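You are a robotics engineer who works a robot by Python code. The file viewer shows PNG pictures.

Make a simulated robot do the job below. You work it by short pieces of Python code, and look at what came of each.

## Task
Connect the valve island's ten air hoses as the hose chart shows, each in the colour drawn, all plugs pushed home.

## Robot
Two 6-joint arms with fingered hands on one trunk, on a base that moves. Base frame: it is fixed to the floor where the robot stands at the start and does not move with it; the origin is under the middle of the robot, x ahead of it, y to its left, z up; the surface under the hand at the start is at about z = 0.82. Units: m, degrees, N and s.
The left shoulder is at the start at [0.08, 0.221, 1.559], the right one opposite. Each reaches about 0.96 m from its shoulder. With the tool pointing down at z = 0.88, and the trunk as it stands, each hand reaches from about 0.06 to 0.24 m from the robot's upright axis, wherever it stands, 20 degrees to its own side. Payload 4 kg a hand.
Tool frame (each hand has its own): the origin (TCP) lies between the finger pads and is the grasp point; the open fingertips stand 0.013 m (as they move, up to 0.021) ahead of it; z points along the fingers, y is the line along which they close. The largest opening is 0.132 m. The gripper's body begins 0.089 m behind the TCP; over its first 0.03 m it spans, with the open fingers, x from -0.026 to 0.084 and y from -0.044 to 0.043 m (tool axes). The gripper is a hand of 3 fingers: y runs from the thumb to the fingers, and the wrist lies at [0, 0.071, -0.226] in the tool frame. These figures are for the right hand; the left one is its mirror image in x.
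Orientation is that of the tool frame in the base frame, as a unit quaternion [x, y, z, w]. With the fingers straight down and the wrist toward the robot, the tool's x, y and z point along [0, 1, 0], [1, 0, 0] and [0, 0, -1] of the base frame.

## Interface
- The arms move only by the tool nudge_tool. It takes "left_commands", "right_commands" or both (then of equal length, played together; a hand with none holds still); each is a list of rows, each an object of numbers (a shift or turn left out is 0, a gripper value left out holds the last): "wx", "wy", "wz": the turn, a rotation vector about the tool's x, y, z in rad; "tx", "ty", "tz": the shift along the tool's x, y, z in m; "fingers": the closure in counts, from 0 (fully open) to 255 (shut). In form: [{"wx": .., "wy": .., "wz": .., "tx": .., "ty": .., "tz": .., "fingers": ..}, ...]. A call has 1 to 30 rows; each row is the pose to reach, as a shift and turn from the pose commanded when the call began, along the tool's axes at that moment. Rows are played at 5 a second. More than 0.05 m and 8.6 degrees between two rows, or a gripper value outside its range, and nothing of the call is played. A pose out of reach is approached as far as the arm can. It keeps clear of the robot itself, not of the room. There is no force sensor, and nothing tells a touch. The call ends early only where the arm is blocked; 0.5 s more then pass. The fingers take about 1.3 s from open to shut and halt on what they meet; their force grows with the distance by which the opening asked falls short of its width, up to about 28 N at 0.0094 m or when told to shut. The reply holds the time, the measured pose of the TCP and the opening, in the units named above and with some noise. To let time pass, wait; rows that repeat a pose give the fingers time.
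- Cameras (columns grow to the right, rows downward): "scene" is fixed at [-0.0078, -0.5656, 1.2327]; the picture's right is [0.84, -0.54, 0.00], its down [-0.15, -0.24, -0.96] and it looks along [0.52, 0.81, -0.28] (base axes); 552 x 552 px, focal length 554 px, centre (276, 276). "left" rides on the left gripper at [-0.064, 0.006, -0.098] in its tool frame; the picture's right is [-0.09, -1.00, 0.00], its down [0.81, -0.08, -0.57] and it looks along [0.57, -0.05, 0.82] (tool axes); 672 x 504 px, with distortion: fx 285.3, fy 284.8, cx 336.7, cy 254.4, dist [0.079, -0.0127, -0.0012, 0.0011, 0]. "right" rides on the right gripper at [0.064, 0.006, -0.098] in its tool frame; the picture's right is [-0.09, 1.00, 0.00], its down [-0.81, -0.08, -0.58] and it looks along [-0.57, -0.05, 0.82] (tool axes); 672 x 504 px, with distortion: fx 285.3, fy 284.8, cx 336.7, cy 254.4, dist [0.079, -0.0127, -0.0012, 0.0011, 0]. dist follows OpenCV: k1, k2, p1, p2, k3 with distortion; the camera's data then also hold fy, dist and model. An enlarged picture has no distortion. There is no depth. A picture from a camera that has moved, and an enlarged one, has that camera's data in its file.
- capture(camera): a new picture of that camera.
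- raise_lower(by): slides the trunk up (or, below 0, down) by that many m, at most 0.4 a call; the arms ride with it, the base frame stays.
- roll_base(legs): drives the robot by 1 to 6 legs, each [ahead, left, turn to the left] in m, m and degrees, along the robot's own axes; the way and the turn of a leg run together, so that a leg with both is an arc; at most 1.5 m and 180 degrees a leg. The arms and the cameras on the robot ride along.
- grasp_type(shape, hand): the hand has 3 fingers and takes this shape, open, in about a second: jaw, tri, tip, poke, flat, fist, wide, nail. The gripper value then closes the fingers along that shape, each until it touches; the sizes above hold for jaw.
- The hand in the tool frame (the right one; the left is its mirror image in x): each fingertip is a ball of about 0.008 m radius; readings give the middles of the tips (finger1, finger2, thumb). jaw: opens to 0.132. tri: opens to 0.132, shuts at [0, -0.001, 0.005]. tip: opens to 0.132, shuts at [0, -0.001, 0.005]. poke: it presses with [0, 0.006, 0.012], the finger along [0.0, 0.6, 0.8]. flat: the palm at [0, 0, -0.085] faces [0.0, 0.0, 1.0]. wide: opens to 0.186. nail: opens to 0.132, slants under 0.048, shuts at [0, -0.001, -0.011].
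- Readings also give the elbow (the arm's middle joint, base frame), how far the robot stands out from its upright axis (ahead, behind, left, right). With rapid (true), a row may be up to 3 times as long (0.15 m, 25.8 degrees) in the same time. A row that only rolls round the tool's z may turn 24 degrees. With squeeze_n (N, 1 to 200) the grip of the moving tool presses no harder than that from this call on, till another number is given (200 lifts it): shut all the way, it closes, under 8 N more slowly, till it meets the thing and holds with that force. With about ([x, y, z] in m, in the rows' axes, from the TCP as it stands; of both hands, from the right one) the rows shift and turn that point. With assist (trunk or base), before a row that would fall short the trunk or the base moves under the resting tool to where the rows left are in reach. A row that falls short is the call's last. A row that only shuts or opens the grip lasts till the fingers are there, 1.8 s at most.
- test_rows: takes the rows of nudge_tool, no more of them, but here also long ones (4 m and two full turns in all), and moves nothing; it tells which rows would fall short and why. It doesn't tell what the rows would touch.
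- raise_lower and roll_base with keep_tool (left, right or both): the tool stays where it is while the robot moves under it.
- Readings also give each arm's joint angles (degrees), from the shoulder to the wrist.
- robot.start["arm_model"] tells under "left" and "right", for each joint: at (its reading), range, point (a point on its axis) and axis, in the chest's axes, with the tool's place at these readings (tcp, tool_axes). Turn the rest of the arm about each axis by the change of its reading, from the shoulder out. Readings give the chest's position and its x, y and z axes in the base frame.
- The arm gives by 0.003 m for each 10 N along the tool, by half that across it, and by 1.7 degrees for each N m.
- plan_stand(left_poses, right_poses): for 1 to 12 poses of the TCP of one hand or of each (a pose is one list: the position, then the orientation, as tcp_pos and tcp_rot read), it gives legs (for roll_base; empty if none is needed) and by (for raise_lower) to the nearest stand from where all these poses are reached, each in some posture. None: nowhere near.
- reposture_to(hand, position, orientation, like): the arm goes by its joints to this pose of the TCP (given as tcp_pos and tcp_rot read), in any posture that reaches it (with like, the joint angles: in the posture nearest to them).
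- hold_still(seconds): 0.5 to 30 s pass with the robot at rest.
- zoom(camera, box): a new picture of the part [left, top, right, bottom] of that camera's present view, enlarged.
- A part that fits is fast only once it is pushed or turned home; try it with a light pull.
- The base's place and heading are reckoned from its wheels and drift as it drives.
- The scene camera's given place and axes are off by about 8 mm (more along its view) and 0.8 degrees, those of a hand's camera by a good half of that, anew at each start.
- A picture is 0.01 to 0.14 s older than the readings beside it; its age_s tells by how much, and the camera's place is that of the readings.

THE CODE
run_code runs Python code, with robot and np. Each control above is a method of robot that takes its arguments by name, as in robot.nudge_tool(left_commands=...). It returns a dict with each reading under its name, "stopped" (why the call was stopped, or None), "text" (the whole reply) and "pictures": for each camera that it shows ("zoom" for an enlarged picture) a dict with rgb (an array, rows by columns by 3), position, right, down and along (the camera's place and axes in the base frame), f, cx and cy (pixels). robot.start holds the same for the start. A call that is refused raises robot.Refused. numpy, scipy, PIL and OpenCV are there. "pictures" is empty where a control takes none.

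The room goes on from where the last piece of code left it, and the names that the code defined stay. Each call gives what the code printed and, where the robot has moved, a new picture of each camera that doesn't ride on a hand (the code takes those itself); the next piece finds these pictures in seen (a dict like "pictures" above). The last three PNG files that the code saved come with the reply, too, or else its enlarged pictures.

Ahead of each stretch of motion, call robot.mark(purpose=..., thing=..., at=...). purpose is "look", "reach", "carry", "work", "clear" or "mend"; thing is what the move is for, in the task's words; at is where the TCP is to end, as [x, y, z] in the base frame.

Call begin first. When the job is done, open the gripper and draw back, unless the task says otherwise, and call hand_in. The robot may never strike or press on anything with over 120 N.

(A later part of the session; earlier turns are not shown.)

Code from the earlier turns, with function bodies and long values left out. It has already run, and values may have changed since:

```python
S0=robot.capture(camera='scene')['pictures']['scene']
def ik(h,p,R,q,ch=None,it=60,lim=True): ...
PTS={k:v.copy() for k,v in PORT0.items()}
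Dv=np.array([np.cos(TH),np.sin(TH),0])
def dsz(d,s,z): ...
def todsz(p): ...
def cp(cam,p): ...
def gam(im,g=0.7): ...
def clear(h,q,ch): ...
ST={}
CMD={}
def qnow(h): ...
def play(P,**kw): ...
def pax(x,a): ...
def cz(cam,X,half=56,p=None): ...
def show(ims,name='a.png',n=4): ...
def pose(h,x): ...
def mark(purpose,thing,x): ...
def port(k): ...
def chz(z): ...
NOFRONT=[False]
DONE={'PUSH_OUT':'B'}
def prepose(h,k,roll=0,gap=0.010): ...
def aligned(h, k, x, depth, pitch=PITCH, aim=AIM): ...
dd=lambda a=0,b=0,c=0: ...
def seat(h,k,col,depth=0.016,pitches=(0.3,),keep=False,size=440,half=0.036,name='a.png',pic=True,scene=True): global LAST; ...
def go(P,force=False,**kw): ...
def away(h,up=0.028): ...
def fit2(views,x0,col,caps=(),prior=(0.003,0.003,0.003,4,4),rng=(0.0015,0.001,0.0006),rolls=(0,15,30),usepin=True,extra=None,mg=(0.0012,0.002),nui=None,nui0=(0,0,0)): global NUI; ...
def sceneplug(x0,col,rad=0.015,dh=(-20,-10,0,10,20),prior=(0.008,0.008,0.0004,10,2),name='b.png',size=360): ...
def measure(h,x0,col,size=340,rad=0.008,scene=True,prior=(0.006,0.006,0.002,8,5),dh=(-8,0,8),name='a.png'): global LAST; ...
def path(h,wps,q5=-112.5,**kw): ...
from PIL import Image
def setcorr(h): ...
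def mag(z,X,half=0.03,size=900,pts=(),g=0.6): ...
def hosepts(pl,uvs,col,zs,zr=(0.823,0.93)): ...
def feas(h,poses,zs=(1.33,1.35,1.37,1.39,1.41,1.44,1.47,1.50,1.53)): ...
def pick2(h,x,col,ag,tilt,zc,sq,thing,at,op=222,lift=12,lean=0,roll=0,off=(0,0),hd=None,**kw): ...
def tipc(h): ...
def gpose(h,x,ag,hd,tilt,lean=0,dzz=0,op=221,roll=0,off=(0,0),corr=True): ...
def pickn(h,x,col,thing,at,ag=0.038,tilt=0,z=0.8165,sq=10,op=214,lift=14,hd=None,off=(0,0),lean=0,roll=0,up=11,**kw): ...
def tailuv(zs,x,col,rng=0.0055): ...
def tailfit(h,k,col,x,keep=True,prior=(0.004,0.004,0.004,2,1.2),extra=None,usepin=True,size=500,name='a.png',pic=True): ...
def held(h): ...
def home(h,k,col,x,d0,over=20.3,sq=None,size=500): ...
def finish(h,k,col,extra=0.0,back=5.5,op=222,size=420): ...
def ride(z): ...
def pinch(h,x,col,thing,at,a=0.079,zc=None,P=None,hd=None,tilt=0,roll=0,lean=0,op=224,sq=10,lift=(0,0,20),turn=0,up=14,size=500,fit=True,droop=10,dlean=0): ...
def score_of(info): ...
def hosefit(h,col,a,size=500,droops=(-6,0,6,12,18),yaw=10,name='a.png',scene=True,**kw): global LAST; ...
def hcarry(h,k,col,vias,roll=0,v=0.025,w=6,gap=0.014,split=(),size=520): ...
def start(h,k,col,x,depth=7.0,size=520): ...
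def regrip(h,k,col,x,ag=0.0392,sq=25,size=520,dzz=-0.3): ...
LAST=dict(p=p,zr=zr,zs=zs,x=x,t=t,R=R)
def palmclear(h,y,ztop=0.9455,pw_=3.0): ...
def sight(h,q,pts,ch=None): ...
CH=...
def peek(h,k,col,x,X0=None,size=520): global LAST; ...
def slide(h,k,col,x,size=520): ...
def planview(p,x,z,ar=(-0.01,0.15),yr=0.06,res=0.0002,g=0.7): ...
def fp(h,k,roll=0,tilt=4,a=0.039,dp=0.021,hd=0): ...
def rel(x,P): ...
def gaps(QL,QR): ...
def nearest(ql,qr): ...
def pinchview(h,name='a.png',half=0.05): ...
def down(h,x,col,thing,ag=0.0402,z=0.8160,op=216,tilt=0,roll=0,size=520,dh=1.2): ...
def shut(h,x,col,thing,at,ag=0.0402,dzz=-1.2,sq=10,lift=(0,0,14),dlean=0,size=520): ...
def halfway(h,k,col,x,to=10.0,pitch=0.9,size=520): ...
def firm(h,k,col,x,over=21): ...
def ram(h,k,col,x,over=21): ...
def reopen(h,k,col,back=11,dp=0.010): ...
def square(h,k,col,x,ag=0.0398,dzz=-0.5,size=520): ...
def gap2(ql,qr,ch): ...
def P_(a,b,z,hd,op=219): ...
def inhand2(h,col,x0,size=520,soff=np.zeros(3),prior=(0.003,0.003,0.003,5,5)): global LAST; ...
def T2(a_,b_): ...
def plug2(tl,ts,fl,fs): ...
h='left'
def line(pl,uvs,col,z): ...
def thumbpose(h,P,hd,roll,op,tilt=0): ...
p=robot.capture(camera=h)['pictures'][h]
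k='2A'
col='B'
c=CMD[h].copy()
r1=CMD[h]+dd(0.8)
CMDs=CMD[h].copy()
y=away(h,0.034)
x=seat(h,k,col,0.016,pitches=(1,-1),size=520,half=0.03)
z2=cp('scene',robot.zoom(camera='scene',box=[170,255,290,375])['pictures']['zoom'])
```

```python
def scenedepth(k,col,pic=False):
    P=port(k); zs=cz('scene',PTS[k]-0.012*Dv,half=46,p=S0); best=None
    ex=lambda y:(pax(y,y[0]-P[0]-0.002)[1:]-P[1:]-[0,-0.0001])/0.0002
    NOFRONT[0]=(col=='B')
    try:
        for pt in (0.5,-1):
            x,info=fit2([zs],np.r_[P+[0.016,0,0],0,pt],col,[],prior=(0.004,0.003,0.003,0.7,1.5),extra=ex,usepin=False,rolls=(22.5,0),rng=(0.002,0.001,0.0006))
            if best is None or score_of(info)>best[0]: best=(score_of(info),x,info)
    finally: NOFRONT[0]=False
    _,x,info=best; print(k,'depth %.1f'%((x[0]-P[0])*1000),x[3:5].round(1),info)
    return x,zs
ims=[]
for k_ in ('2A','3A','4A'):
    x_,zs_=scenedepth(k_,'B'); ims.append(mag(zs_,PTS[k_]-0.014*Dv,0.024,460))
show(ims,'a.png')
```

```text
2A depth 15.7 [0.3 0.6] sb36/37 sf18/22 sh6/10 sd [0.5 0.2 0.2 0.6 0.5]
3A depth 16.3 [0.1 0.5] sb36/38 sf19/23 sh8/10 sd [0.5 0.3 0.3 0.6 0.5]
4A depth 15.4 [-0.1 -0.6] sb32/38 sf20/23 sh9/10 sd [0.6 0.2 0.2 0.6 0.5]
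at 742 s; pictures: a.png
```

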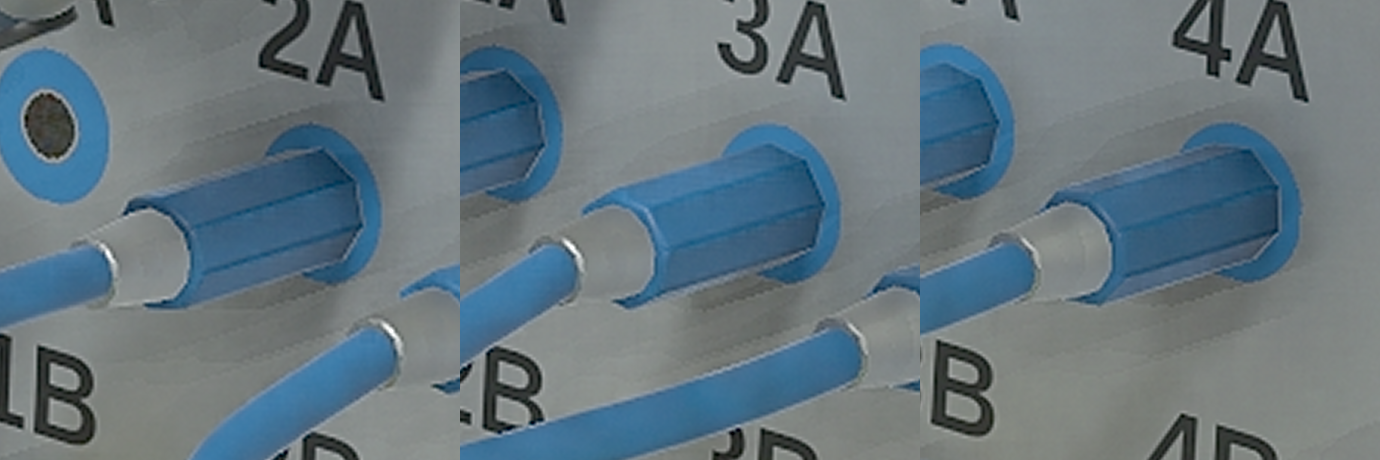

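```python
xRr=sceneplug([0.655,0.56,0.827,66,0.5],'R',name='a.png',rad=0.012,dh=(-10,-5,0,5,10))
xRf=sceneplug([0.57,0.565,0.827,102,0.5],'R',name='b.png',rad=0.012,dh=(-10,-5,0,5,10))
xBl=sceneplug([0.655,0.475,0.828,48,-6],'B',name='c.png',rad=0.015,dh=(-10,-5,0,5,10),prior=(0.008,0.008,0.002,10,6))
def reach(h,y,zs=(1.41,1.43,1.45,1.47),q0=None):
    o=[]
    for zt in zs:
        q,e=ik(h,*pose(h,y),[10,25,60,-20,-100,-40] if q0 is None else q0,chz(zt),lim=False); o.append('%.2f: %s'%(zt,'--' if e>5e-4 else '%3.0f/%4.0f c%.3f'%(q[2],q[4],clear(h,q,chz(zt)))))
    return ' | '.join(o)
for nm,x_ in (('Bl',xBl),('Rr',xRr),('Rf',xRf)):
    for a_ in (0.040,0.079):
        for roll in (0,-4):
            G=gpose(h,x_,a_,x_[3]-1.2-(8 if a_>0.05 else 0),0,roll=roll); G[2]=0.816 if nm!='Bl' else 0.82; print(nm,a_,roll,G[:4].round(3),reach(h,G))
for k_,r_ in (('STOP_IN',0),('SUP',0),('P',0),('P',-5),('1A',-25)): print(k_,r_,reach(h,fp(h,k_,r_)))
```

```text
[ 0.6569  0.55    0.8272 70.7471  0.8418 25.7613] sp4/9 sb34/47 sf20/22 sh9/9 sd [0.7 1.1 0.4 0.3 0.4]
[  0.576    0.5538   0.8268 103.9373   0.1648   3.7911] sp20/21 sb59/60 sf15/18 sh5/8 sd [0.7 1.1 0.4 0.4 0.3]
[ 0.6376  0.4588  0.8278 61.7307 -5.5842 30.092 ] sp1/1 sb27/47 sf21/27 sh5/9 sd [2.8 3.9 1.5 0.5 0.4]
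Bl 0.04 0 [ 0.622  0.425  0.82  60.531] 1.41:  43/-113 c0.040 | 1.43:  35/-108 c0.040 | 1.45:  23/-101 c0.040 | 1.47: --
Bl 0.04 -4 [ 0.622  0.424  0.82  60.531] 1.41:  49/-112 c0.053 | 1.43:  44/-108 c0.053 | 1.45:  36/-103 c0.053 | 1.47:  25/ -97 c0.053
Bl 0.079 0 [ 0.603  0.39   0.82  52.531] 1.41:  54/-115 c0.064 | 1.43:  49/-112 c0.064 | 1.45:  43/-108 c0.064 | 1.47:  35/-103 c0.064
Bl 0.079 -4 [ 0.604  0.39   0.82  52.531] 1.41:  59/-114 c0.076 | 1.43:  55/-111 c0.076 | 1.45:  49/-107 c0.076 | 1.47:  43/-103 c0.076
Rr 0.04 0 [ 0.647  0.513  0.816 69.547] 1.41: -- | 1.43: -- | 1.45: -- | 1.47: --
Rr 0.04 -4 [ 0.648  0.513  0.816 69.547] 1.41: -- | 1.43: -- | 1.45: -- | 1.47: --
Rr 0.079 0 [ 0.634  0.476  0.816 61.547] 1.41:  26/-104 c0.027 | 1.43: -- | 1.45: -- | 1.47: --
Rr 0.079 -4 [ 0.635  0.476  0.816 61.547] 1.41:  37/-106 c0.040 | 1.43:  28/-100 c0.040 | 1.45: -- | 1.47: --
Rf 0.04 0 [  0.589   0.517   0.816 102.737] 1.41:  35/-117 c0.004 | 1.43:  24/-110 c0.004 | 1.45: -- | 1.47: --
Rf 0.04 -4 [  0.59    0.517   0.816 102.737] 1.41:  45/-117 c0.007 | 1.43:  39/-113 c0.007 | 1.45:  29/-106 c0.007 | 1.47: --
Rf 0.079 0 [ 0.598  0.479  0.816 94.737] 1.41:  38/-118 c0.052 | 1.43:  30/-112 c0.052 | 1.45: -- | 1.47: --
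Rf 0.079 -4 [ 0.599  0.479  0.816 94.737] 1.41:  47/-118 c0.053 | 1.43:  41/-113 c0.053 | 1.45:  33/-108 c0.053 | 1.47:  15/ -97 c0.053
STOP_IN 0 1.41:  55/ -91 c0.020 | 1.43:  52/ -89 c0.020 | 1.45:  47/ -86 c0.020 | 1.47:  41/ -82 c0.020
SUP 0 1.41:  49/ -82 c0.020 | 1.43:  44/ -79 c0.020 | 1.45:  38/ -75 c0.020 | 1.47:  29/ -71 c0.020
P 0 1.41:  38/ -93 c0.021 | 1.43:  30/ -89 c0.021 | 1.45: -- | 1.47: --
P -5 1.41:  42/ -92 c0.021 | 1.43:  36/ -89 c0.021 | 1.45:  28/ -84 c0.021 | 1.47: --
1A -25 1.41:  53/ -93 c0.021 | 1.43:  49/ -90 c0.021 | 1.45:  44/ -86 c0.021 | 1.47:  39/ -81 c0.021
at 742 s; pictures: a.png, b.png, c.png
```

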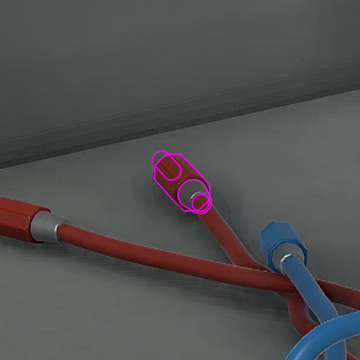

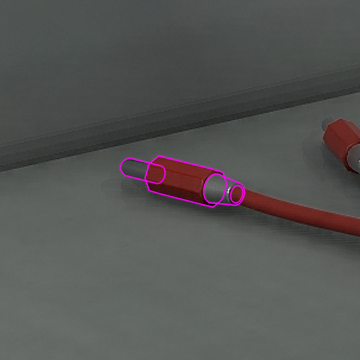

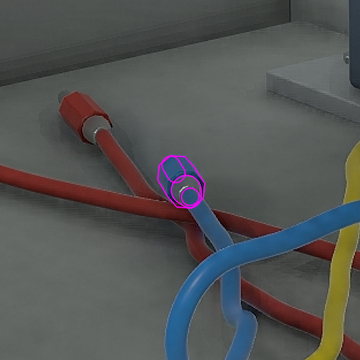

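```python
pts=[port('SUP'),port('STOP_IN'),port('P'),port('1A'),[0.62,0.48,0.83],[0.45,0.3,0.83],[0.66,0.42,0.92]]
ch=chz(1.43)
qL=[ik('left',*pose('left',y),qnow('left'),ch)[0] for y in (fp('left','1A',-25),fp('left','P',-5))]
for y in ([0.662,-0.075,0.925,0,2,0,222,0],[0.662,-0.075,0.965,0,2,0,222,0],[0.69,-0.075,0.96,0,8,0,222,0],[0.70,-0.09,0.99,0,5,0,222,0],[0.70,-0.10,1.03,0,8,0,222,0],[0.70,-0.12,1.08,0,15,0,222,0],[0.70,-0.15,1.12,0,20,0,222,0]):
    y=np.array(y,float); q,e=ik('right',*pose('right',y),qnow('right'),ch,lim=False); print(y[:5],q.round(0),round(e,4),np.array(sight('right',q,pts,ch)),'clear %.3f gap %.3f'%(clear('right',q,ch),min(gap2(ql,q,ch) for ql in qL)))
print(np.array(sight('right',qnow('right'),pts)))
```

```text
[ 0.662 -0.075  0.925  0.     2.   ] [ -12.   32.   68.  -41. -104.  -86.] 0.0 [-0.019 -0.02   0.033  0.038  0.032  0.08  -0.018] clear 0.069 gap 0.049
[ 0.662 -0.075  0.965  0.     2.   ] [ -12.   32.   74.  -42. -108.  -90.] 0.0 [-0.015 -0.017  0.034  0.039  0.037  0.085 -0.013] clear 0.069 gap 0.062
[ 0.69  -0.075  0.96   0.     8.   ] [ -12.   33.   71.  -42. -102.  -85.] 0.0 [-0.011 -0.015  0.035  0.039  0.041  0.089 -0.009] clear 0.064 gap 0.058
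[ 0.7  -0.09  0.99  0.    5.  ] [ -10.   37.   70.  -42. -105.  -90.] 0.0 [0.014 0.004 0.044 0.044 0.068 0.116 0.018] clear 0.043 gap 0.082
[ 0.7  -0.1   1.03  0.    8.  ] [  -9.   36.   77.  -43. -108.  -94.] 0.0 [0.01  0.    0.04  0.04  0.065 0.113 0.015] clear 0.054 gap 0.113
[ 0.7  -0.12  1.08  0.   15.  ] [  -8.   35.   88.  -44. -108.  -97.] 0.0 [ 0.001 -0.01   0.03   0.031  0.056  0.103  0.006] clear 0.081 gap 0.161
[ 0.7  -0.15  1.12  0.   20.  ] [  -5.   34.   96.  -44. -108. -100.] 0.0 [ 0.001 -0.012  0.023  0.023  0.057  0.103  0.008] clear 0.096 gap 0.192
[0.017 0.016 0.062 0.064 0.063 0.11  0.016]
at 742 s; pictures: none, as the robot has not moved
```

```python
h='left'; dzt=CH['p'][2]-1.43
G=gpose(h,xBl,0.045,62,0,roll=-4,op=208); hov=G.copy(); hov[2]=0.866; H=hov.copy(); H[2]+=dzt
XL=path(h,[[0.655,0.21,0.972,12,6,-17,215,0],[0.628,0.36,0.96,44,2,-7,208,0],H],v=0.035,w=7); print(XL[-1].round(3))
XR=path('right',[[0.70,-0.09,0.99+dzt,0,5,0,222,0]],v=0.02)
mark('reach','blue hose plug',G); go({'left':XL,'right':XR}); ride(1.43)
x=measure(h,xBl,'B',size=460,rad=0.012,dh=(-8,0,8),prior=(0.008,0.008,0.003,8,5)); setcorr(h)
pl=cp(h,LAST['p']); pl['position']=pl['position']+NUI; Image.fromarray(gam(pl['rgb'],0.7)).resize((1344,1008),Image.BICUBIC).save('b.png')
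```

```text
[  0.62    0.42    0.907  62.     -0.     -4.    208.     13.166]
left 12 rows; unreachable [] margin 2@8 clear 0.055@0 q end [   8.   23.   74.  -20. -112.  -40.] max dq 10.0
right 6 rows; unreachable [] margin 10@5 clear 0.043@5 q end [ -10.   37.   70.  -42. -105.  -90.] max dq 1.0
arm gap 0.062
trunk 1.4289 [array([-0.9,  0.2,  0.6]), array([-0.3,  0.9,  4.1])]
lp25/25 lb75/80 lf20/21 lh11/11 sb23/47 sf19/27 sh6/10 sd [0.6 0.8 0.3 0.2 0.4] shift [ 0.6 -0.5 -0.3] 
 plug [ 0.6327  0.4506  0.8317 60.6393 -4.6522 17.3932] centre z 0.834
corr [ 0.4 -0.4 -1. ] meas-vis [-0.5 -0.2 -0.4]
at 747 s; pictures: scene, a.png, b.png
```

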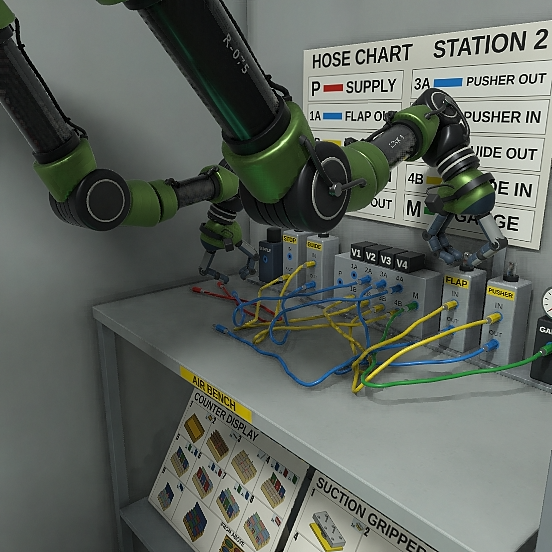

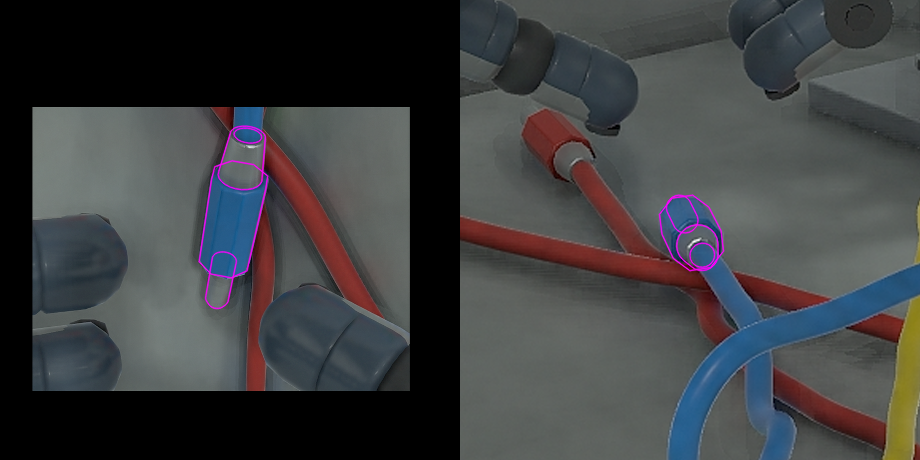

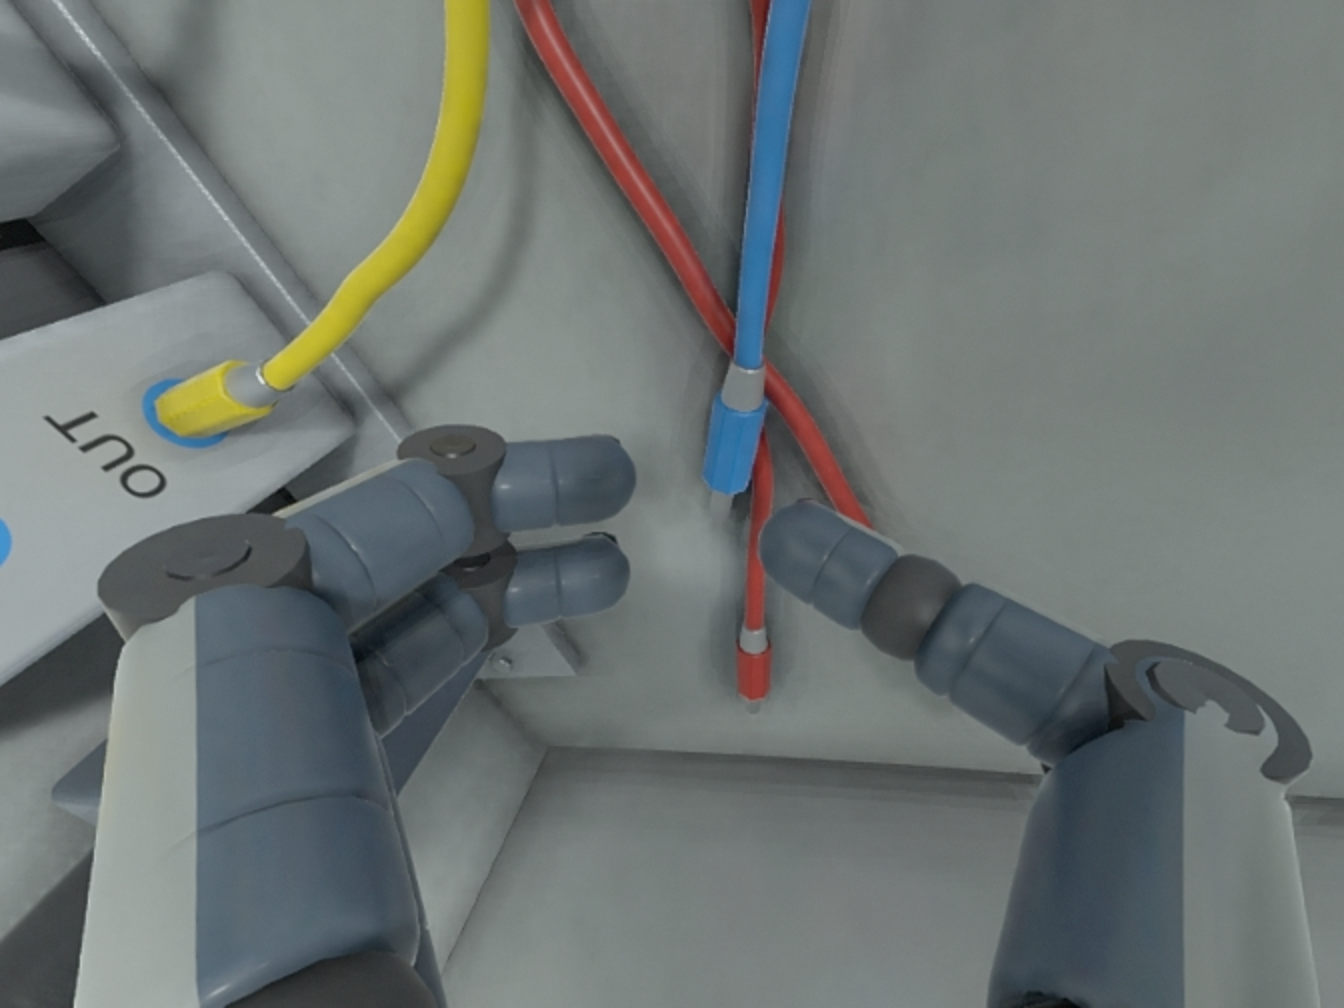

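```python
zs=cz('scene',dsz(0.60,0.39,0.835),half=46,p=S0)
for nm,uv,c_ in (('Bl',[(375,172),(378,140),(381,110),(385,75),(389,45)],'B'),('Rf',[(358,160),(340,125),(320,90),(300,58),(395,202),(415,235)],'R')):
    print(nm); o=hosepts(pl,uv,c_,zs,zr=(0.823,0.86))
    for oo in o:
        for P in oo: print('     rel',rel(x,P))
```

```text
Bl
(np.int64(375), np.int64(172)) [([0.6056, 0.4018, 0.8365], 'dia 5.9'), ([0.6018, 0.3975, 0.849], 'dia 5.3')]
(np.int64(376), np.int64(141)) [([0.6017, 0.3901, 0.8345], 'dia 6.4')]
(np.int64(380), np.int64(110)) [([0.5965, 0.3796, 0.8355], 'dia 5.9')]
(np.int64(385), np.int64(75)) [([0.5933, 0.3705, 0.826], 'dia 6.7'), ([0.5913, 0.3697, 0.837], 'dia 6.2')]
(np.int64(389), np.int64(45)) [([0.5889, 0.3625, 0.8295], 'dia 6.3'), ([0.5877, 0.3624, 0.8375], 'dia 5.9')]
     rel [ 55.8  -0.3 836.5]
     rel [ 61.4   0.9 849. ]
     rel [ 67.9  -2.6 834.5]
     rel [ 79.6  -3.2 835.5]
     rel [ 89.1  -4.9 826. ]
     rel [ 90.8  -3.6 837. ]
     rel [ 98.2  -5.  829.5]
     rel [ 98.9  -4.  837.5]
Rf
(np.int64(359), np.int64(159)) [([0.6123, 0.3959, 0.831], 'dia 6.0')]
(np.int64(339), np.int64(125)) [([0.616, 0.3799, 0.83], 'dia 6.0')]
(np.int64(318), np.int64(91)) []
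(np.int64(297), np.int64(58)) [([0.6228, 0.3527, 0.8295], 'dia 6.1')]
(np.int64(395), np.int64(203)) [([0.6031, 0.4215, 0.8305], 'dia 5.8')]
(np.int64(414), np.int64(236)) [([0.5998, 0.4442, 0.8275], 'dia 6.0'), ([0.5949, 0.4308, 0.848], 'dia 5.0')]
     rel [ 57.7  -9.  831. ]
     rel [ 69.8 -20.  830. ]
     rel [ 90.2 -39.3 829.5]
     rel [ 39.9  11.6 830.5]
     rel [ 21.7  25.6 827.5]
     rel [ 35.8  23.3 848. ]
at 747 s; pictures: 2130_zoom.png
```

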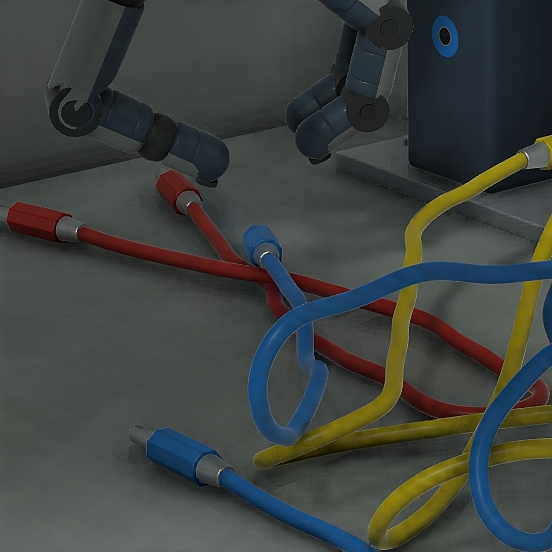

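```python
zs=cz('scene',dsz(0.64,0.35,0.85),half=46,p=S0)
o=hosepts(pl,[(150,175),(175,148),(205,122),(225,88),(232,50),(233,15)],'Y',zs,zr=(0.83,0.89))
Y1=np.array([oo[0] for oo in o if len(oo)]); Y1=np.vstack([[0.697,0.3675,0.8673],Y1]); Y1=np.concatenate([np.linspace(a_,b_,8) for a_,b_ in zip(Y1[:-1],Y1[1:])])
def fingercaps(h,y):
    t,R=pose(h,y); w=0.0158+(224-y[6])*0.0003; C=[]
    for sx in (-0.012,0.012):
        f_=np.array([sx,w,-0.011]); j1=f_+[0,0.0232,-0.004]; j2=j1+[0,0.019,-0.027]; C+=[(f_,j1,0.0085),(j1,j2,0.0095),(j2,np.array([sx,0.03,-0.09]),0.011)]
    f_=np.array([0,-w-0.001,-0.0125]); j2=f_+[0,-0.038,-0.037]; C+=[(f_,j2,0.0085),(j2,np.array([0,-0.03,-0.09]),0.012)]
    return [(todsz(t+R@a_),todsz(t+R@b_),r) for a_,b_,r in C]
def capdist(C,Pts,r0=0.003):
    m=9
    for a_,b_,r in C:
        v=b_-a_; u=np.clip((Pts-a_)@v/(v@v),0,1); m=min(m,(np.linalg.norm(Pts-a_-u[:,None]*v,axis=1)-r-r0).min())
    return m
for a_,P in ((75,[0.5985,0.3838]),(80,[0.5964,0.3793]),(85,[0.594,0.375])):
    print(a_,[(hd_,roll,round(capdist(fingercaps(h,gpose(h,np.r_[P,0.8412,hd_,0],0,hd_,0,op=228,roll=roll)),Y1)*1000,1)) for hd_ in (55,65,75) for roll in (0,-6)])
```

```text
(np.int64(152), np.int64(176)) [([0.7197, 0.3687, 0.842], 'dia 8.9'), ([0.6894, 0.367, 0.865], 'dia 7.1')]
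(np.int64(176), np.int64(149)) [([0.7051, 0.3623, 0.831], 'dia 9.5'), ([0.6703, 0.3618, 0.863], 'dia 7.0')]
(np.int64(204), np.int64(121)) [([0.6518, 0.3577, 0.8615], 'dia 7.0')]
(np.int64(222), np.int64(88)) [([0.6385, 0.3519, 0.8605], 'dia 6.9')]
(np.int64(231), np.int64(51)) [([0.6291, 0.3452, 0.86], 'dia 6.7')]
(np.int64(233), np.int64(15)) [([0.6232, 0.3391, 0.86], 'dia 6.4')]
75 [(55, 0, np.float64(-9.6)), (55, -6, np.float64(-11.1)), (65, 0, np.float64(-10.8)), (65, -6, np.float64(-10.0)), (75, 0, np.float64(-9.6)), (75, -6, np.float64(-6.3))]
80 [(55, 0, np.float64(-9.4)), (55, -6, np.float64(-11.9)), (65, 0, np.float64(-8.9)), (65, -6, np.float64(-11.9)), (75, 0, np.float64(-11.7)), (75, -6, np.float64(-9.3))]
85 [(55, 0, np.float64(-11.8)), (55, -6, np.float64(-11.1)), (65, 0, np.float64(-7.2)), (65, -6, np.float64(-11.0)), (75, 0, np.float64(-9.8)), (75, -6, np.float64(-11.4))]
at 747 s; pictures: 2131_zoom.png
```

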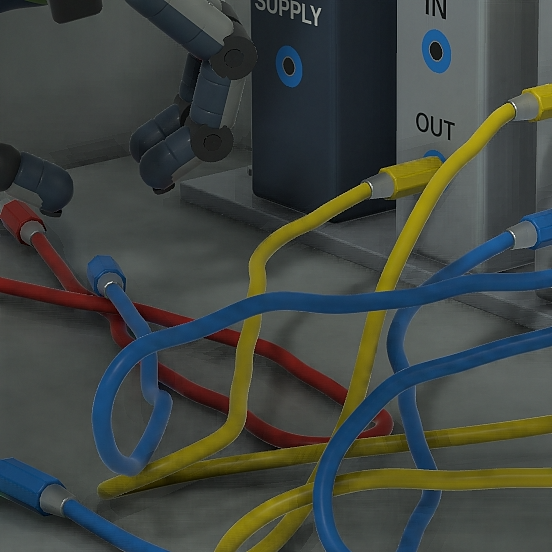

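```python
x=pinch(h,x,'B','blue hose',prepose(h,'STOP_IN'),P=[0.5972,0.3811,0.8412],hd=63,roll=-4,op=226,lift=(-4,8,24),dlean=9,size=500,droop=10,up=15)
p=robot.capture(camera=h)['pictures'][h]; Image.fromarray(gam(p['rgb'],0.7)).save('b.png')
zs=cz('scene',dsz(0.60,0.40,0.85),half=46,p=S0); Image.fromarray(gam(zs['rgb'],0.7)).resize((900,900),Image.BICUBIC).save('c.png')
```

```text
left 7 rows; unreachable [2, 3, 4, 5, 6] margin 0@2 clear 0.075@5 q end [   4.   29.   57.  -20. -115.  -35.] max dq 7.0
Traceback (most recent call last):
  File "code400", line 1, in <module>
    x=pinch(h,x,'B','blue hose',prepose(h,'STOP_IN'),P=[0.5972,0.3811,0.8412],hd=63,roll=-4,op=226,lift=(-4,8,24),dlean=9,size=500,droop=10,up=15)
  File "code185", line 6, in pinch
    mark('reach',thing,G); go({h:np.vstack([X,G2])},squeeze_n=sq); HOSEG[h]=True; print('pressed',((todsz(meas(h)[0])-G[:3])*1000).round(1),ST[h+'_fingertips'])
                           ~~^^^^^^^^^^^^^^^^^^^^^^^^^^^^^^^^^^^^
  File "code82", line 11, in go
    b,QQ[h]=check(h,X); assert force or not b
                               ^^^^^^^^^^^^^^
AssertionError
at 747 s; pictures: none, as the robot has not moved
```

```python
for hd_ in (52,57,63):
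    for roll in (-4,-8,-12):
        for tl in (0,4):
            G=gpose(h,np.r_[0.5972,0.3811,0.8412,hd_,0],0,hd_,tl,op=226,roll=roll); print(hd_,roll,tl,reach(h,G,zs=(1.429,)),round(capdist(fingercaps(h,G),Y1)*1000,1))
```

```text
52 -4 0 1.43:  59/-113 c0.081 -11.2
52 -4 4 1.43:  62/-113 c0.088 -10.6
52 -8 0 1.43:  63/-112 c0.090 -11.0
52 -8 4 1.43:  66/-111 c0.088 -11.6
52 -12 0 1.43:  67/-110 c0.088 -8.4
52 -12 4 1.43:  70/-109 c0.087 -8.9
57 -4 0 1.43:  58/-115 c0.078 -10.9
57 -4 4 1.43:  60/-114 c0.086 -10.2
57 -8 0 1.43:  62/-114 c0.090 -11.4
57 -8 4 1.43:  65/-113 c0.088 -12.0
57 -12 0 1.43:  67/-112 c0.088 -8.9
57 -12 4 1.43:  69/-111 c0.087 -9.5
63 -4 0 1.43:  56/-116 c0.075 -11.7
63 -4 4 1.43:  59/-116 c0.082 -10.7
63 -8 0 1.43:  62/-115 c0.088 -10.7
63 -8 4 1.43:  64/-114 c0.088 -11.5
63 -12 0 1.43:  66/-113 c0.088 -8.3
63 -12 4 1.43:  68/-112 c0.087 -9.2
at 747 s; pictures: none, as the robot has not moved
```

```python
x=pinch(h,x,'B','blue hose',prepose(h,'STOP_IN'),P=[0.5980,0.3806,0.8406],hd=58,roll=-12,op=226,lift=(-4,8,24),turn=-4,dlean=7,size=500,droop=10,up=15)
p=robot.capture(camera=h)['pictures'][h]; Image.fromarray(gam(p['rgb'],0.7)).save('b.png')
zs=cz('scene',dsz(0.60,0.40,0.85),half=46,p=S0); Image.fromarray(gam(zs['rgb'],0.7)).resize((900,900),Image.BICUBIC).save('c.png')
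```

```text
left 7 rows; unreachable [] margin 3@0 clear 0.087@5 q end [   5.   24.   66.  -18. -112.  -41.] max dq 6.0
pressed [-2.5 -0.2 -0.6] [[-0.012, 0.0062, -0.009], [0.0121, 0.008, -0.0093], [0.0009, -0.0121, -0.0101]]
left 4 rows; unreachable [] margin 3@0 clear 0.091@0 q end [   6.   18.   79.  -19. -110.  -46.] max dq 5.0
[[-0.0115, 0.0058, -0.0107], [0.0114, 0.0056, -0.0096], [0.0002, -0.0099, -0.0112]]
lp13/13 lb63/65 lf21/24 lh9/11 sp2/3 sb10/23 sf9/10 sd [0.3 0.4 0.3 0.3 0.3] [ 0.6277  0.4608  0.854  62.8853 -4.548   1.6465]
in hand: tip [ 78.5 -19.1  -1.3] dir [ 0.977 -0.19   0.098]
at 752 s; pictures: scene, a.png, b.png, c.png
```

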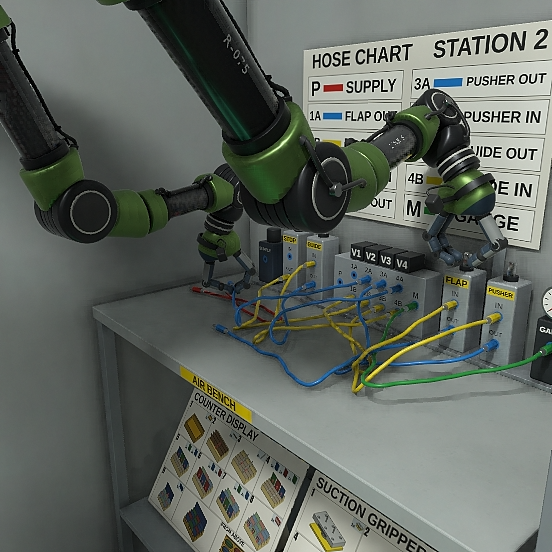

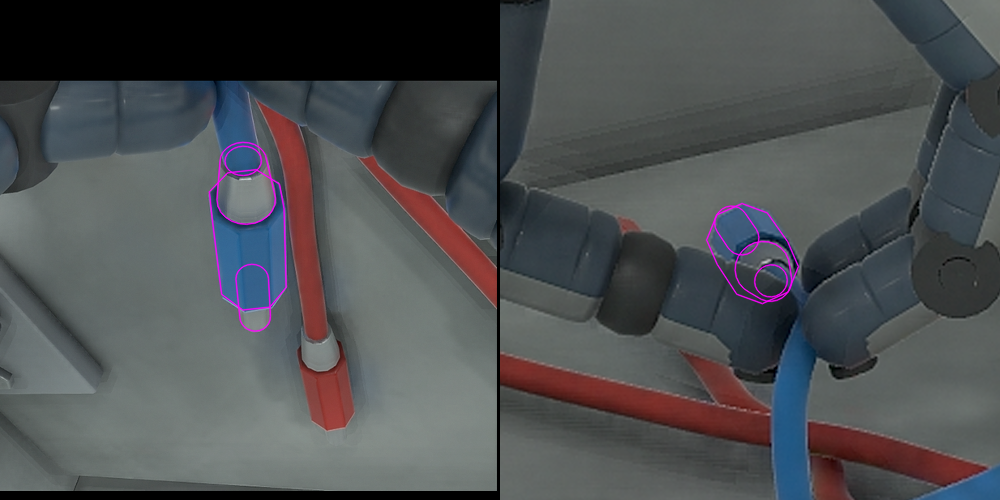

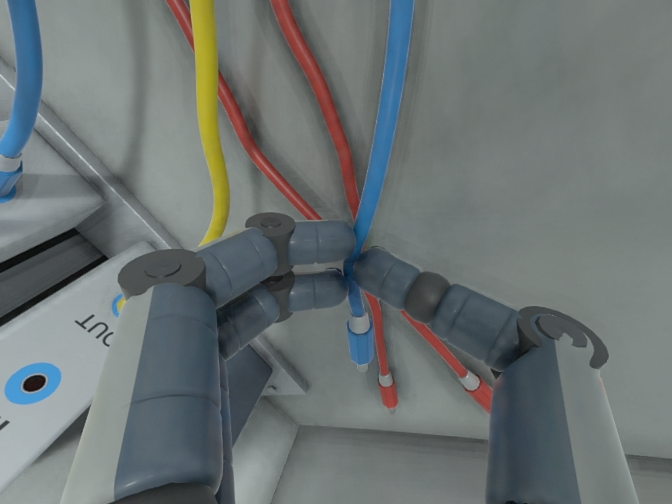

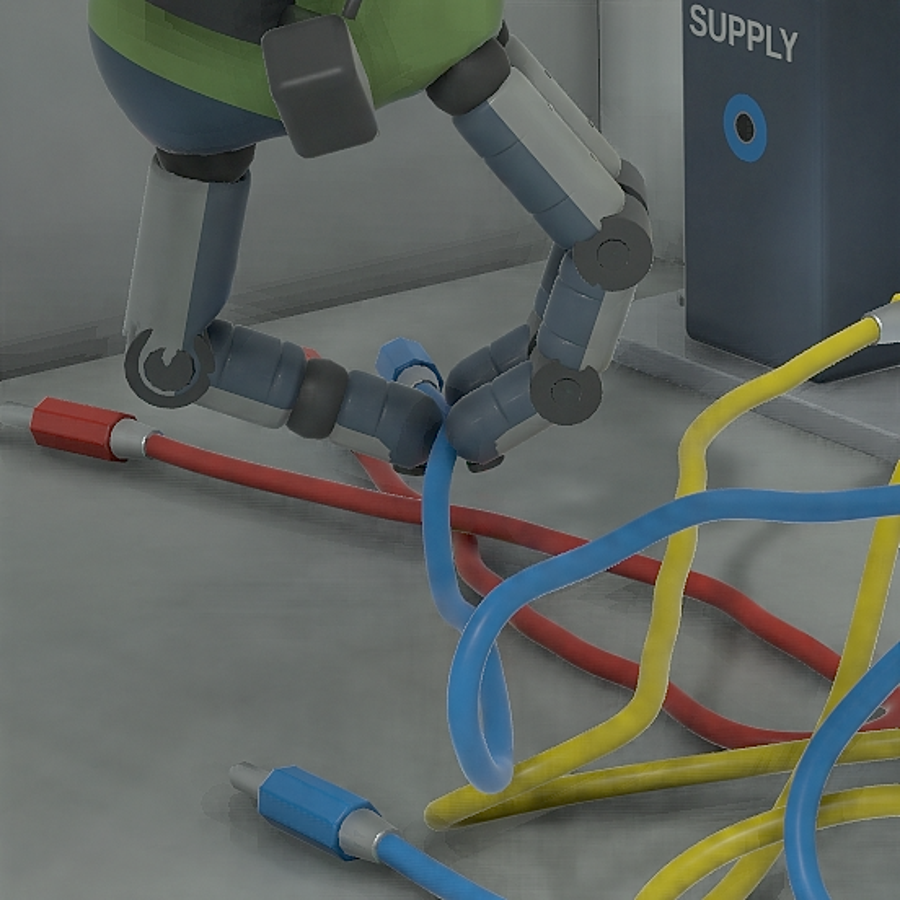

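```python
k='STOP_IN'; col='B'; LAST['p']=p
x=hcarry(h,k,col,[[0.603,0.385,0.888,34,4,-7,255,2],[0.625,0.372,0.905,4,6,-2,255,0]],roll=0)
```

```text
pre [  0.64    0.364   0.905 -10.966   6.145   0.    255.      0.   ]
left 13 rows; unreachable [] margin 2@2 clear 0.113@0 q end [  -2.   20.   82.  -39.  -90. -101.] max dq 6.0
[[-0.0115, 0.0058, -0.0107], [0.0114, 0.0056, -0.0096], [0.0002, -0.0099, -0.0112]]
ring 79 [-0.7 -2.7 -1.3] lp16/16 lb43/73 lf28/29 lh12/12 sp21/24 sb27/28 sd [0.2 0.1 0.1 0.2 0.2] 
 tip-port [-16.7  -2.8   2.4] hd,pitch,roll [-0.6  0.6  3.4] | vs model [-3.5  0.1  3.  -0.4  0.3] | tool-cmd [ 0.8 -2.6 -0.1] [-0.18  0.01 -0.1 ] lean -3.3
at 755 s; pictures: scene, a.png
```

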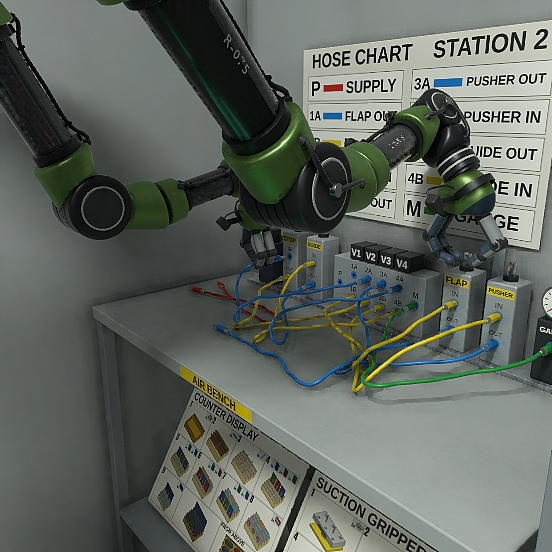

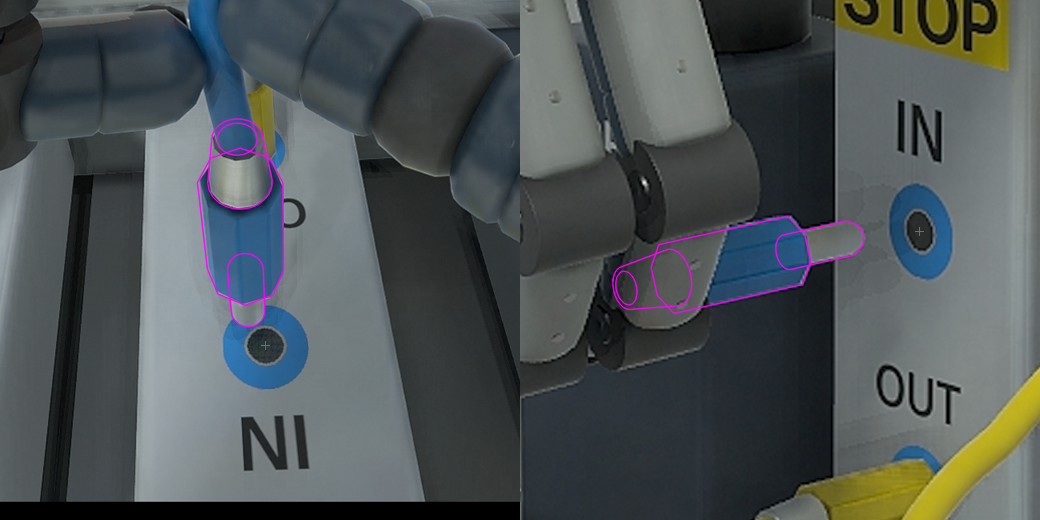

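```python
x=start(h,k,col,x,depth=8.5)
```

```text
left 6 rows; unreachable [] margin 26@0 clear 0.095@5 q end [ -2.  25.  76. -39. -88. -99.] max dq 1.0
[[-0.0115, 0.0058, -0.0107], [0.0114, 0.0056, -0.0096], [0.0002, -0.0099, -0.0112]]
ring 64 [-0.6 -3.8 -0.9] lb36/73 lf27/29 lh8/13 sb18/18 sd [0.2 0.3 0.2 0.4 0.4] 
 tip-port [ 4.8 -0.2 -0.1] hd,pitch,roll [-1.8 -0.   2.3] | vs model [-2.2  0.2  0.6 -1.8 -0.5] | tool-cmd [-0.7 -3.  -0.5] [-0.22 -0.28 -0.03] lean -2.8
at 756 s; pictures: scene, a.png
```

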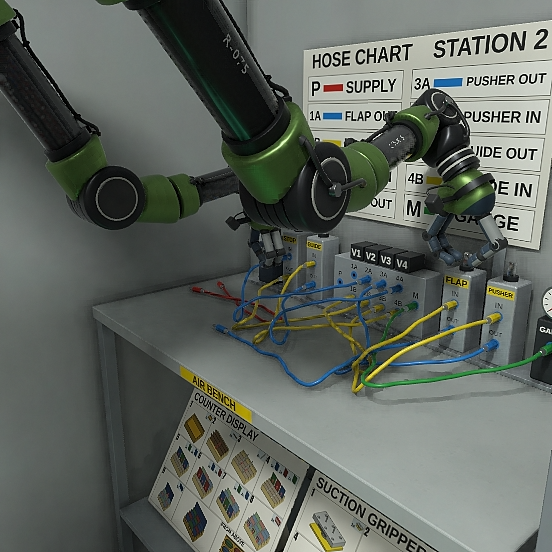

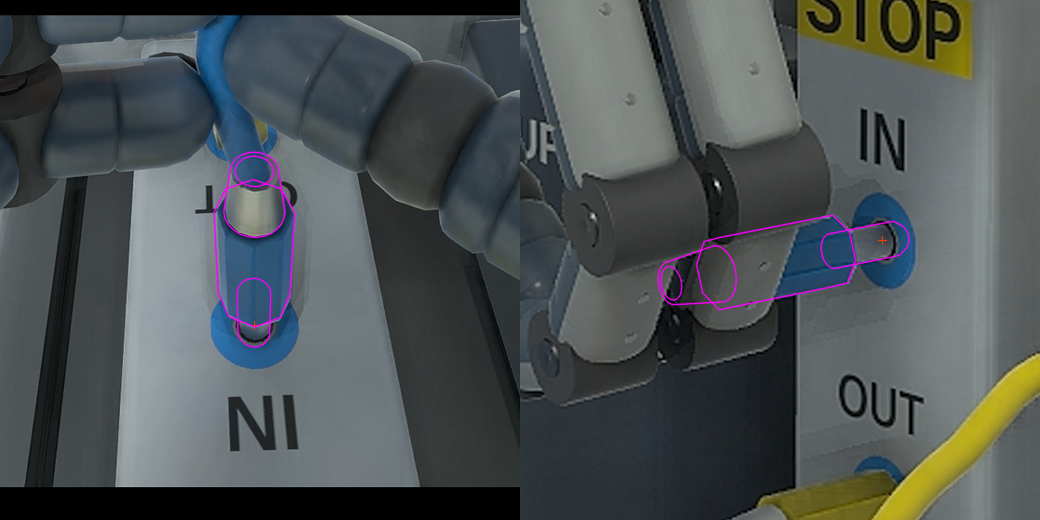

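```python
x=slide(h,k,col,x)
```

```text
left 6 rows; unreachable [] margin 25@4 clear 0.053@5 q end [ -2.  32.  63. -40. -89. -87.] max dq 4.0
[[-0.0128, 0.0159, -0.0115], [0.0122, 0.0155, -0.0109], [-0.0005, -0.0168, -0.0116]]
ring 68 [-0.4 -3.  -0.9] lb48/70 lf19/22 lh4/10 sb14/22 sf8/8 sh3/8 sd [0.2 0.2 0.2 0.3 0.4] 
 DEPTH 5.3 [ 0.  -0.1] hd,pitch [-1.3  4.1] | tool-cmd [ 0.8 -2.2 -0.9] [ 0.09 -0.23  0.14] lean -3.8
tips [[50.7, -17.5, -1.8], [25.7, -16.5, -0.8], [39.2, 15.5, -0.8]]
at 758 s; pictures: scene, a.png
```

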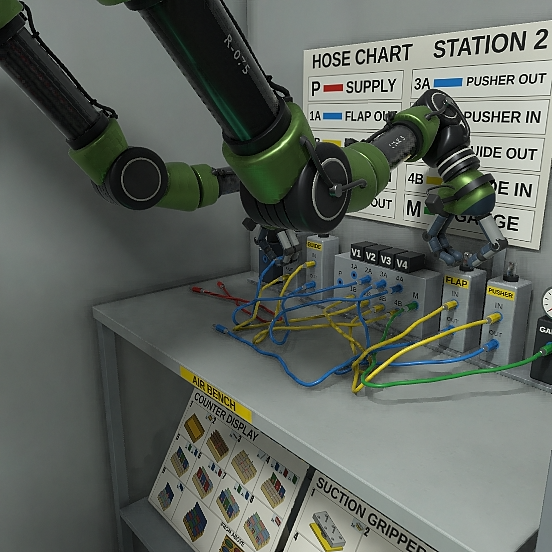

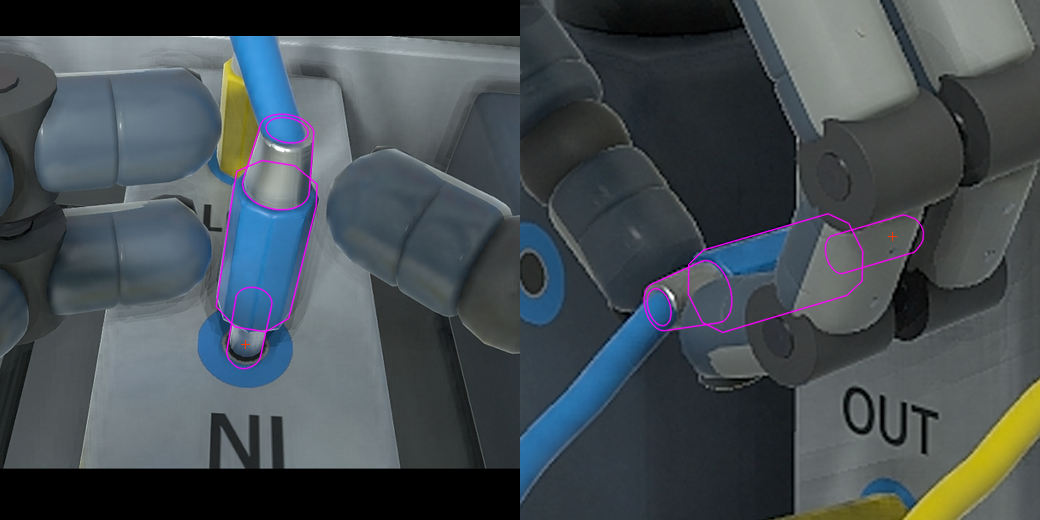

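```python
x=regrip(h,k,col,x,ag=0.0398,sq=27)
```

```text
left 2 rows; unreachable [] margin 27@0 clear 0.058@0 q end [ -2.  31.  65. -40. -88. -89.] max dq 0.0
adj [-1.4  0.1  0. ] [-2.5  0.1] [[-0.0121, 0.01, -0.0111], [0.0118, 0.0117, -0.0117], [0.0002, -0.0119, -0.0133]]
ring 68 [-0.8 -2.3 -1.3] lb32/42 lf15/15 lh2/9 sb6/10 sf3/5 sd [0.2 0.2 0.2 0.4 0.4] 
 DEPTH 4.9 [ 0.  -0.2] hd,pitch [0.9 4.7] | tool-cmd [ 0.2 -2.7 -0.4] [ 0.19 -0.33  0.14] lean -3.5
[39.8 -2.5 -9.1] [ 0.997 -0.056  0.053]
at 759 s; pictures: scene, a.png
```

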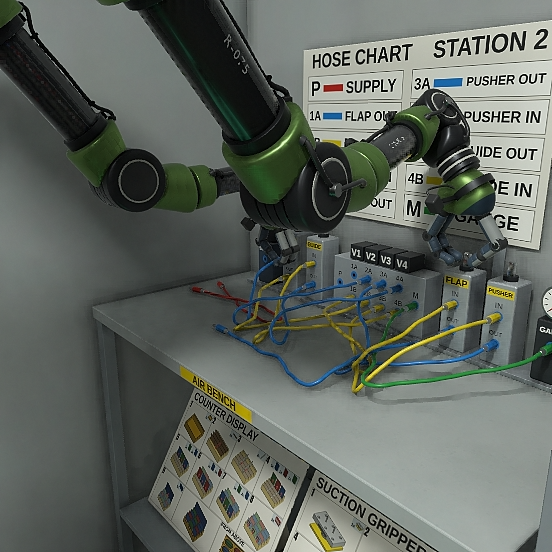

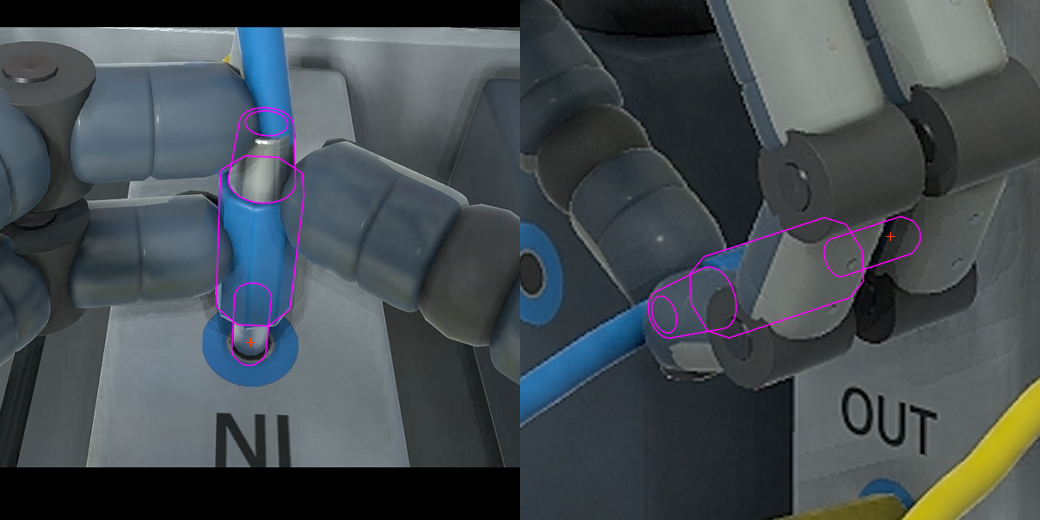

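```python
d0=x[0]-port(k)[0]; y=aligned(h,k,x,d0,pitch=0.0,aim=np.zeros(3)); mark('work','blue hose plug into STOP IN',y+dd(11))
go({h:np.array([y,y+dd(2.5),y+dd(5),y+dd(7.5)])}); print(ST[h+'_fingertips']); x=seat(h,k,col,0.010,pitches=(0.5,2.5),size=500,keep=True)
```

```text
left 4 rows; unreachable [] margin 25@0 clear 0.034@3 q end [ -2.  36.  57. -40. -89. -91.] max dq 1.0
[[-0.0118, 0.0106, -0.0111], [0.0118, 0.0123, -0.0106], [-0.0002, -0.0095, -0.0141]]
ring 63 [-1.  -2.8 -1.3] lb30/41 lf8/12 lh8/10 sb1/4 sd [0.4 0.2 0.3 0.4 0.6] 
 DEPTH 9.6 [-0.2 -0.2] hd,pitch [-1.4 -0.3] | tool-cmd [-1.5 -2.  -1.1] [-0.04 -0.2  -0.12] lean -3.0
at 761 s; pictures: scene, a.png
```

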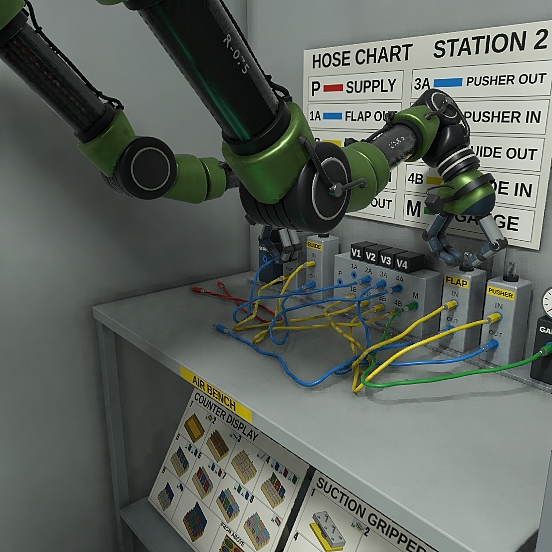

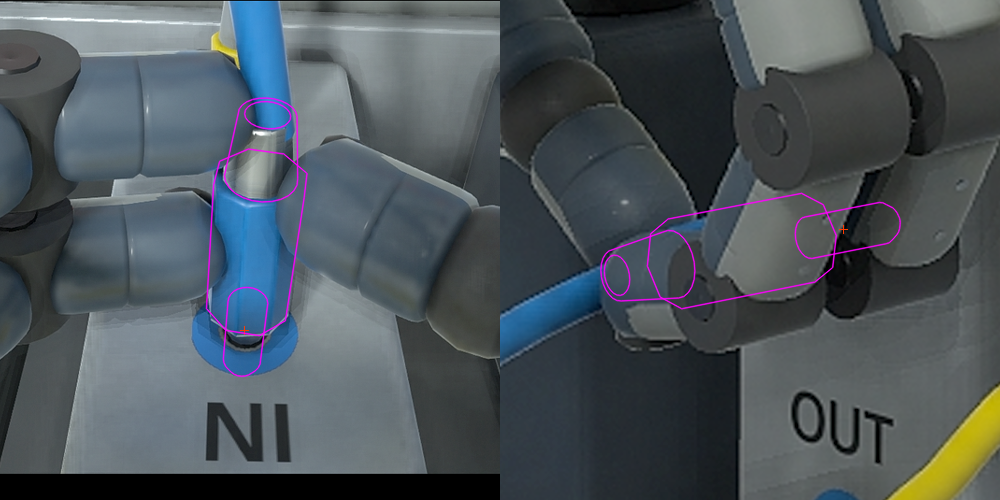

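```python
x[4]=0.4; x=ram(h,k,col,x,over=20.0)
```

```text
left 5 rows; unreachable [] margin 25@0 clear 0.020@4 q end [ -2.  39.  51. -40. -88. -89.] max dq 1.0
[[-0.0118, 0.0106, -0.0111], [0.0118, 0.0123, -0.0106], [-0.0002, -0.0095, -0.0141]]
ring 55 [-1.4 -2.8 -1.7] lb13/13 lf6/11 lh9/10 sb2/7 sd [0.5 0.3 0.4 0.5 1. ] 
 DEPTH 16.2 [-0.1 -0. ] hd,pitch [-0.6  0.7] | tool-cmd [-5.1 -1.9 -2. ] [-0.02 -0.33  0.26] lean -1.5
at 762 s; pictures: scene, a.png
```

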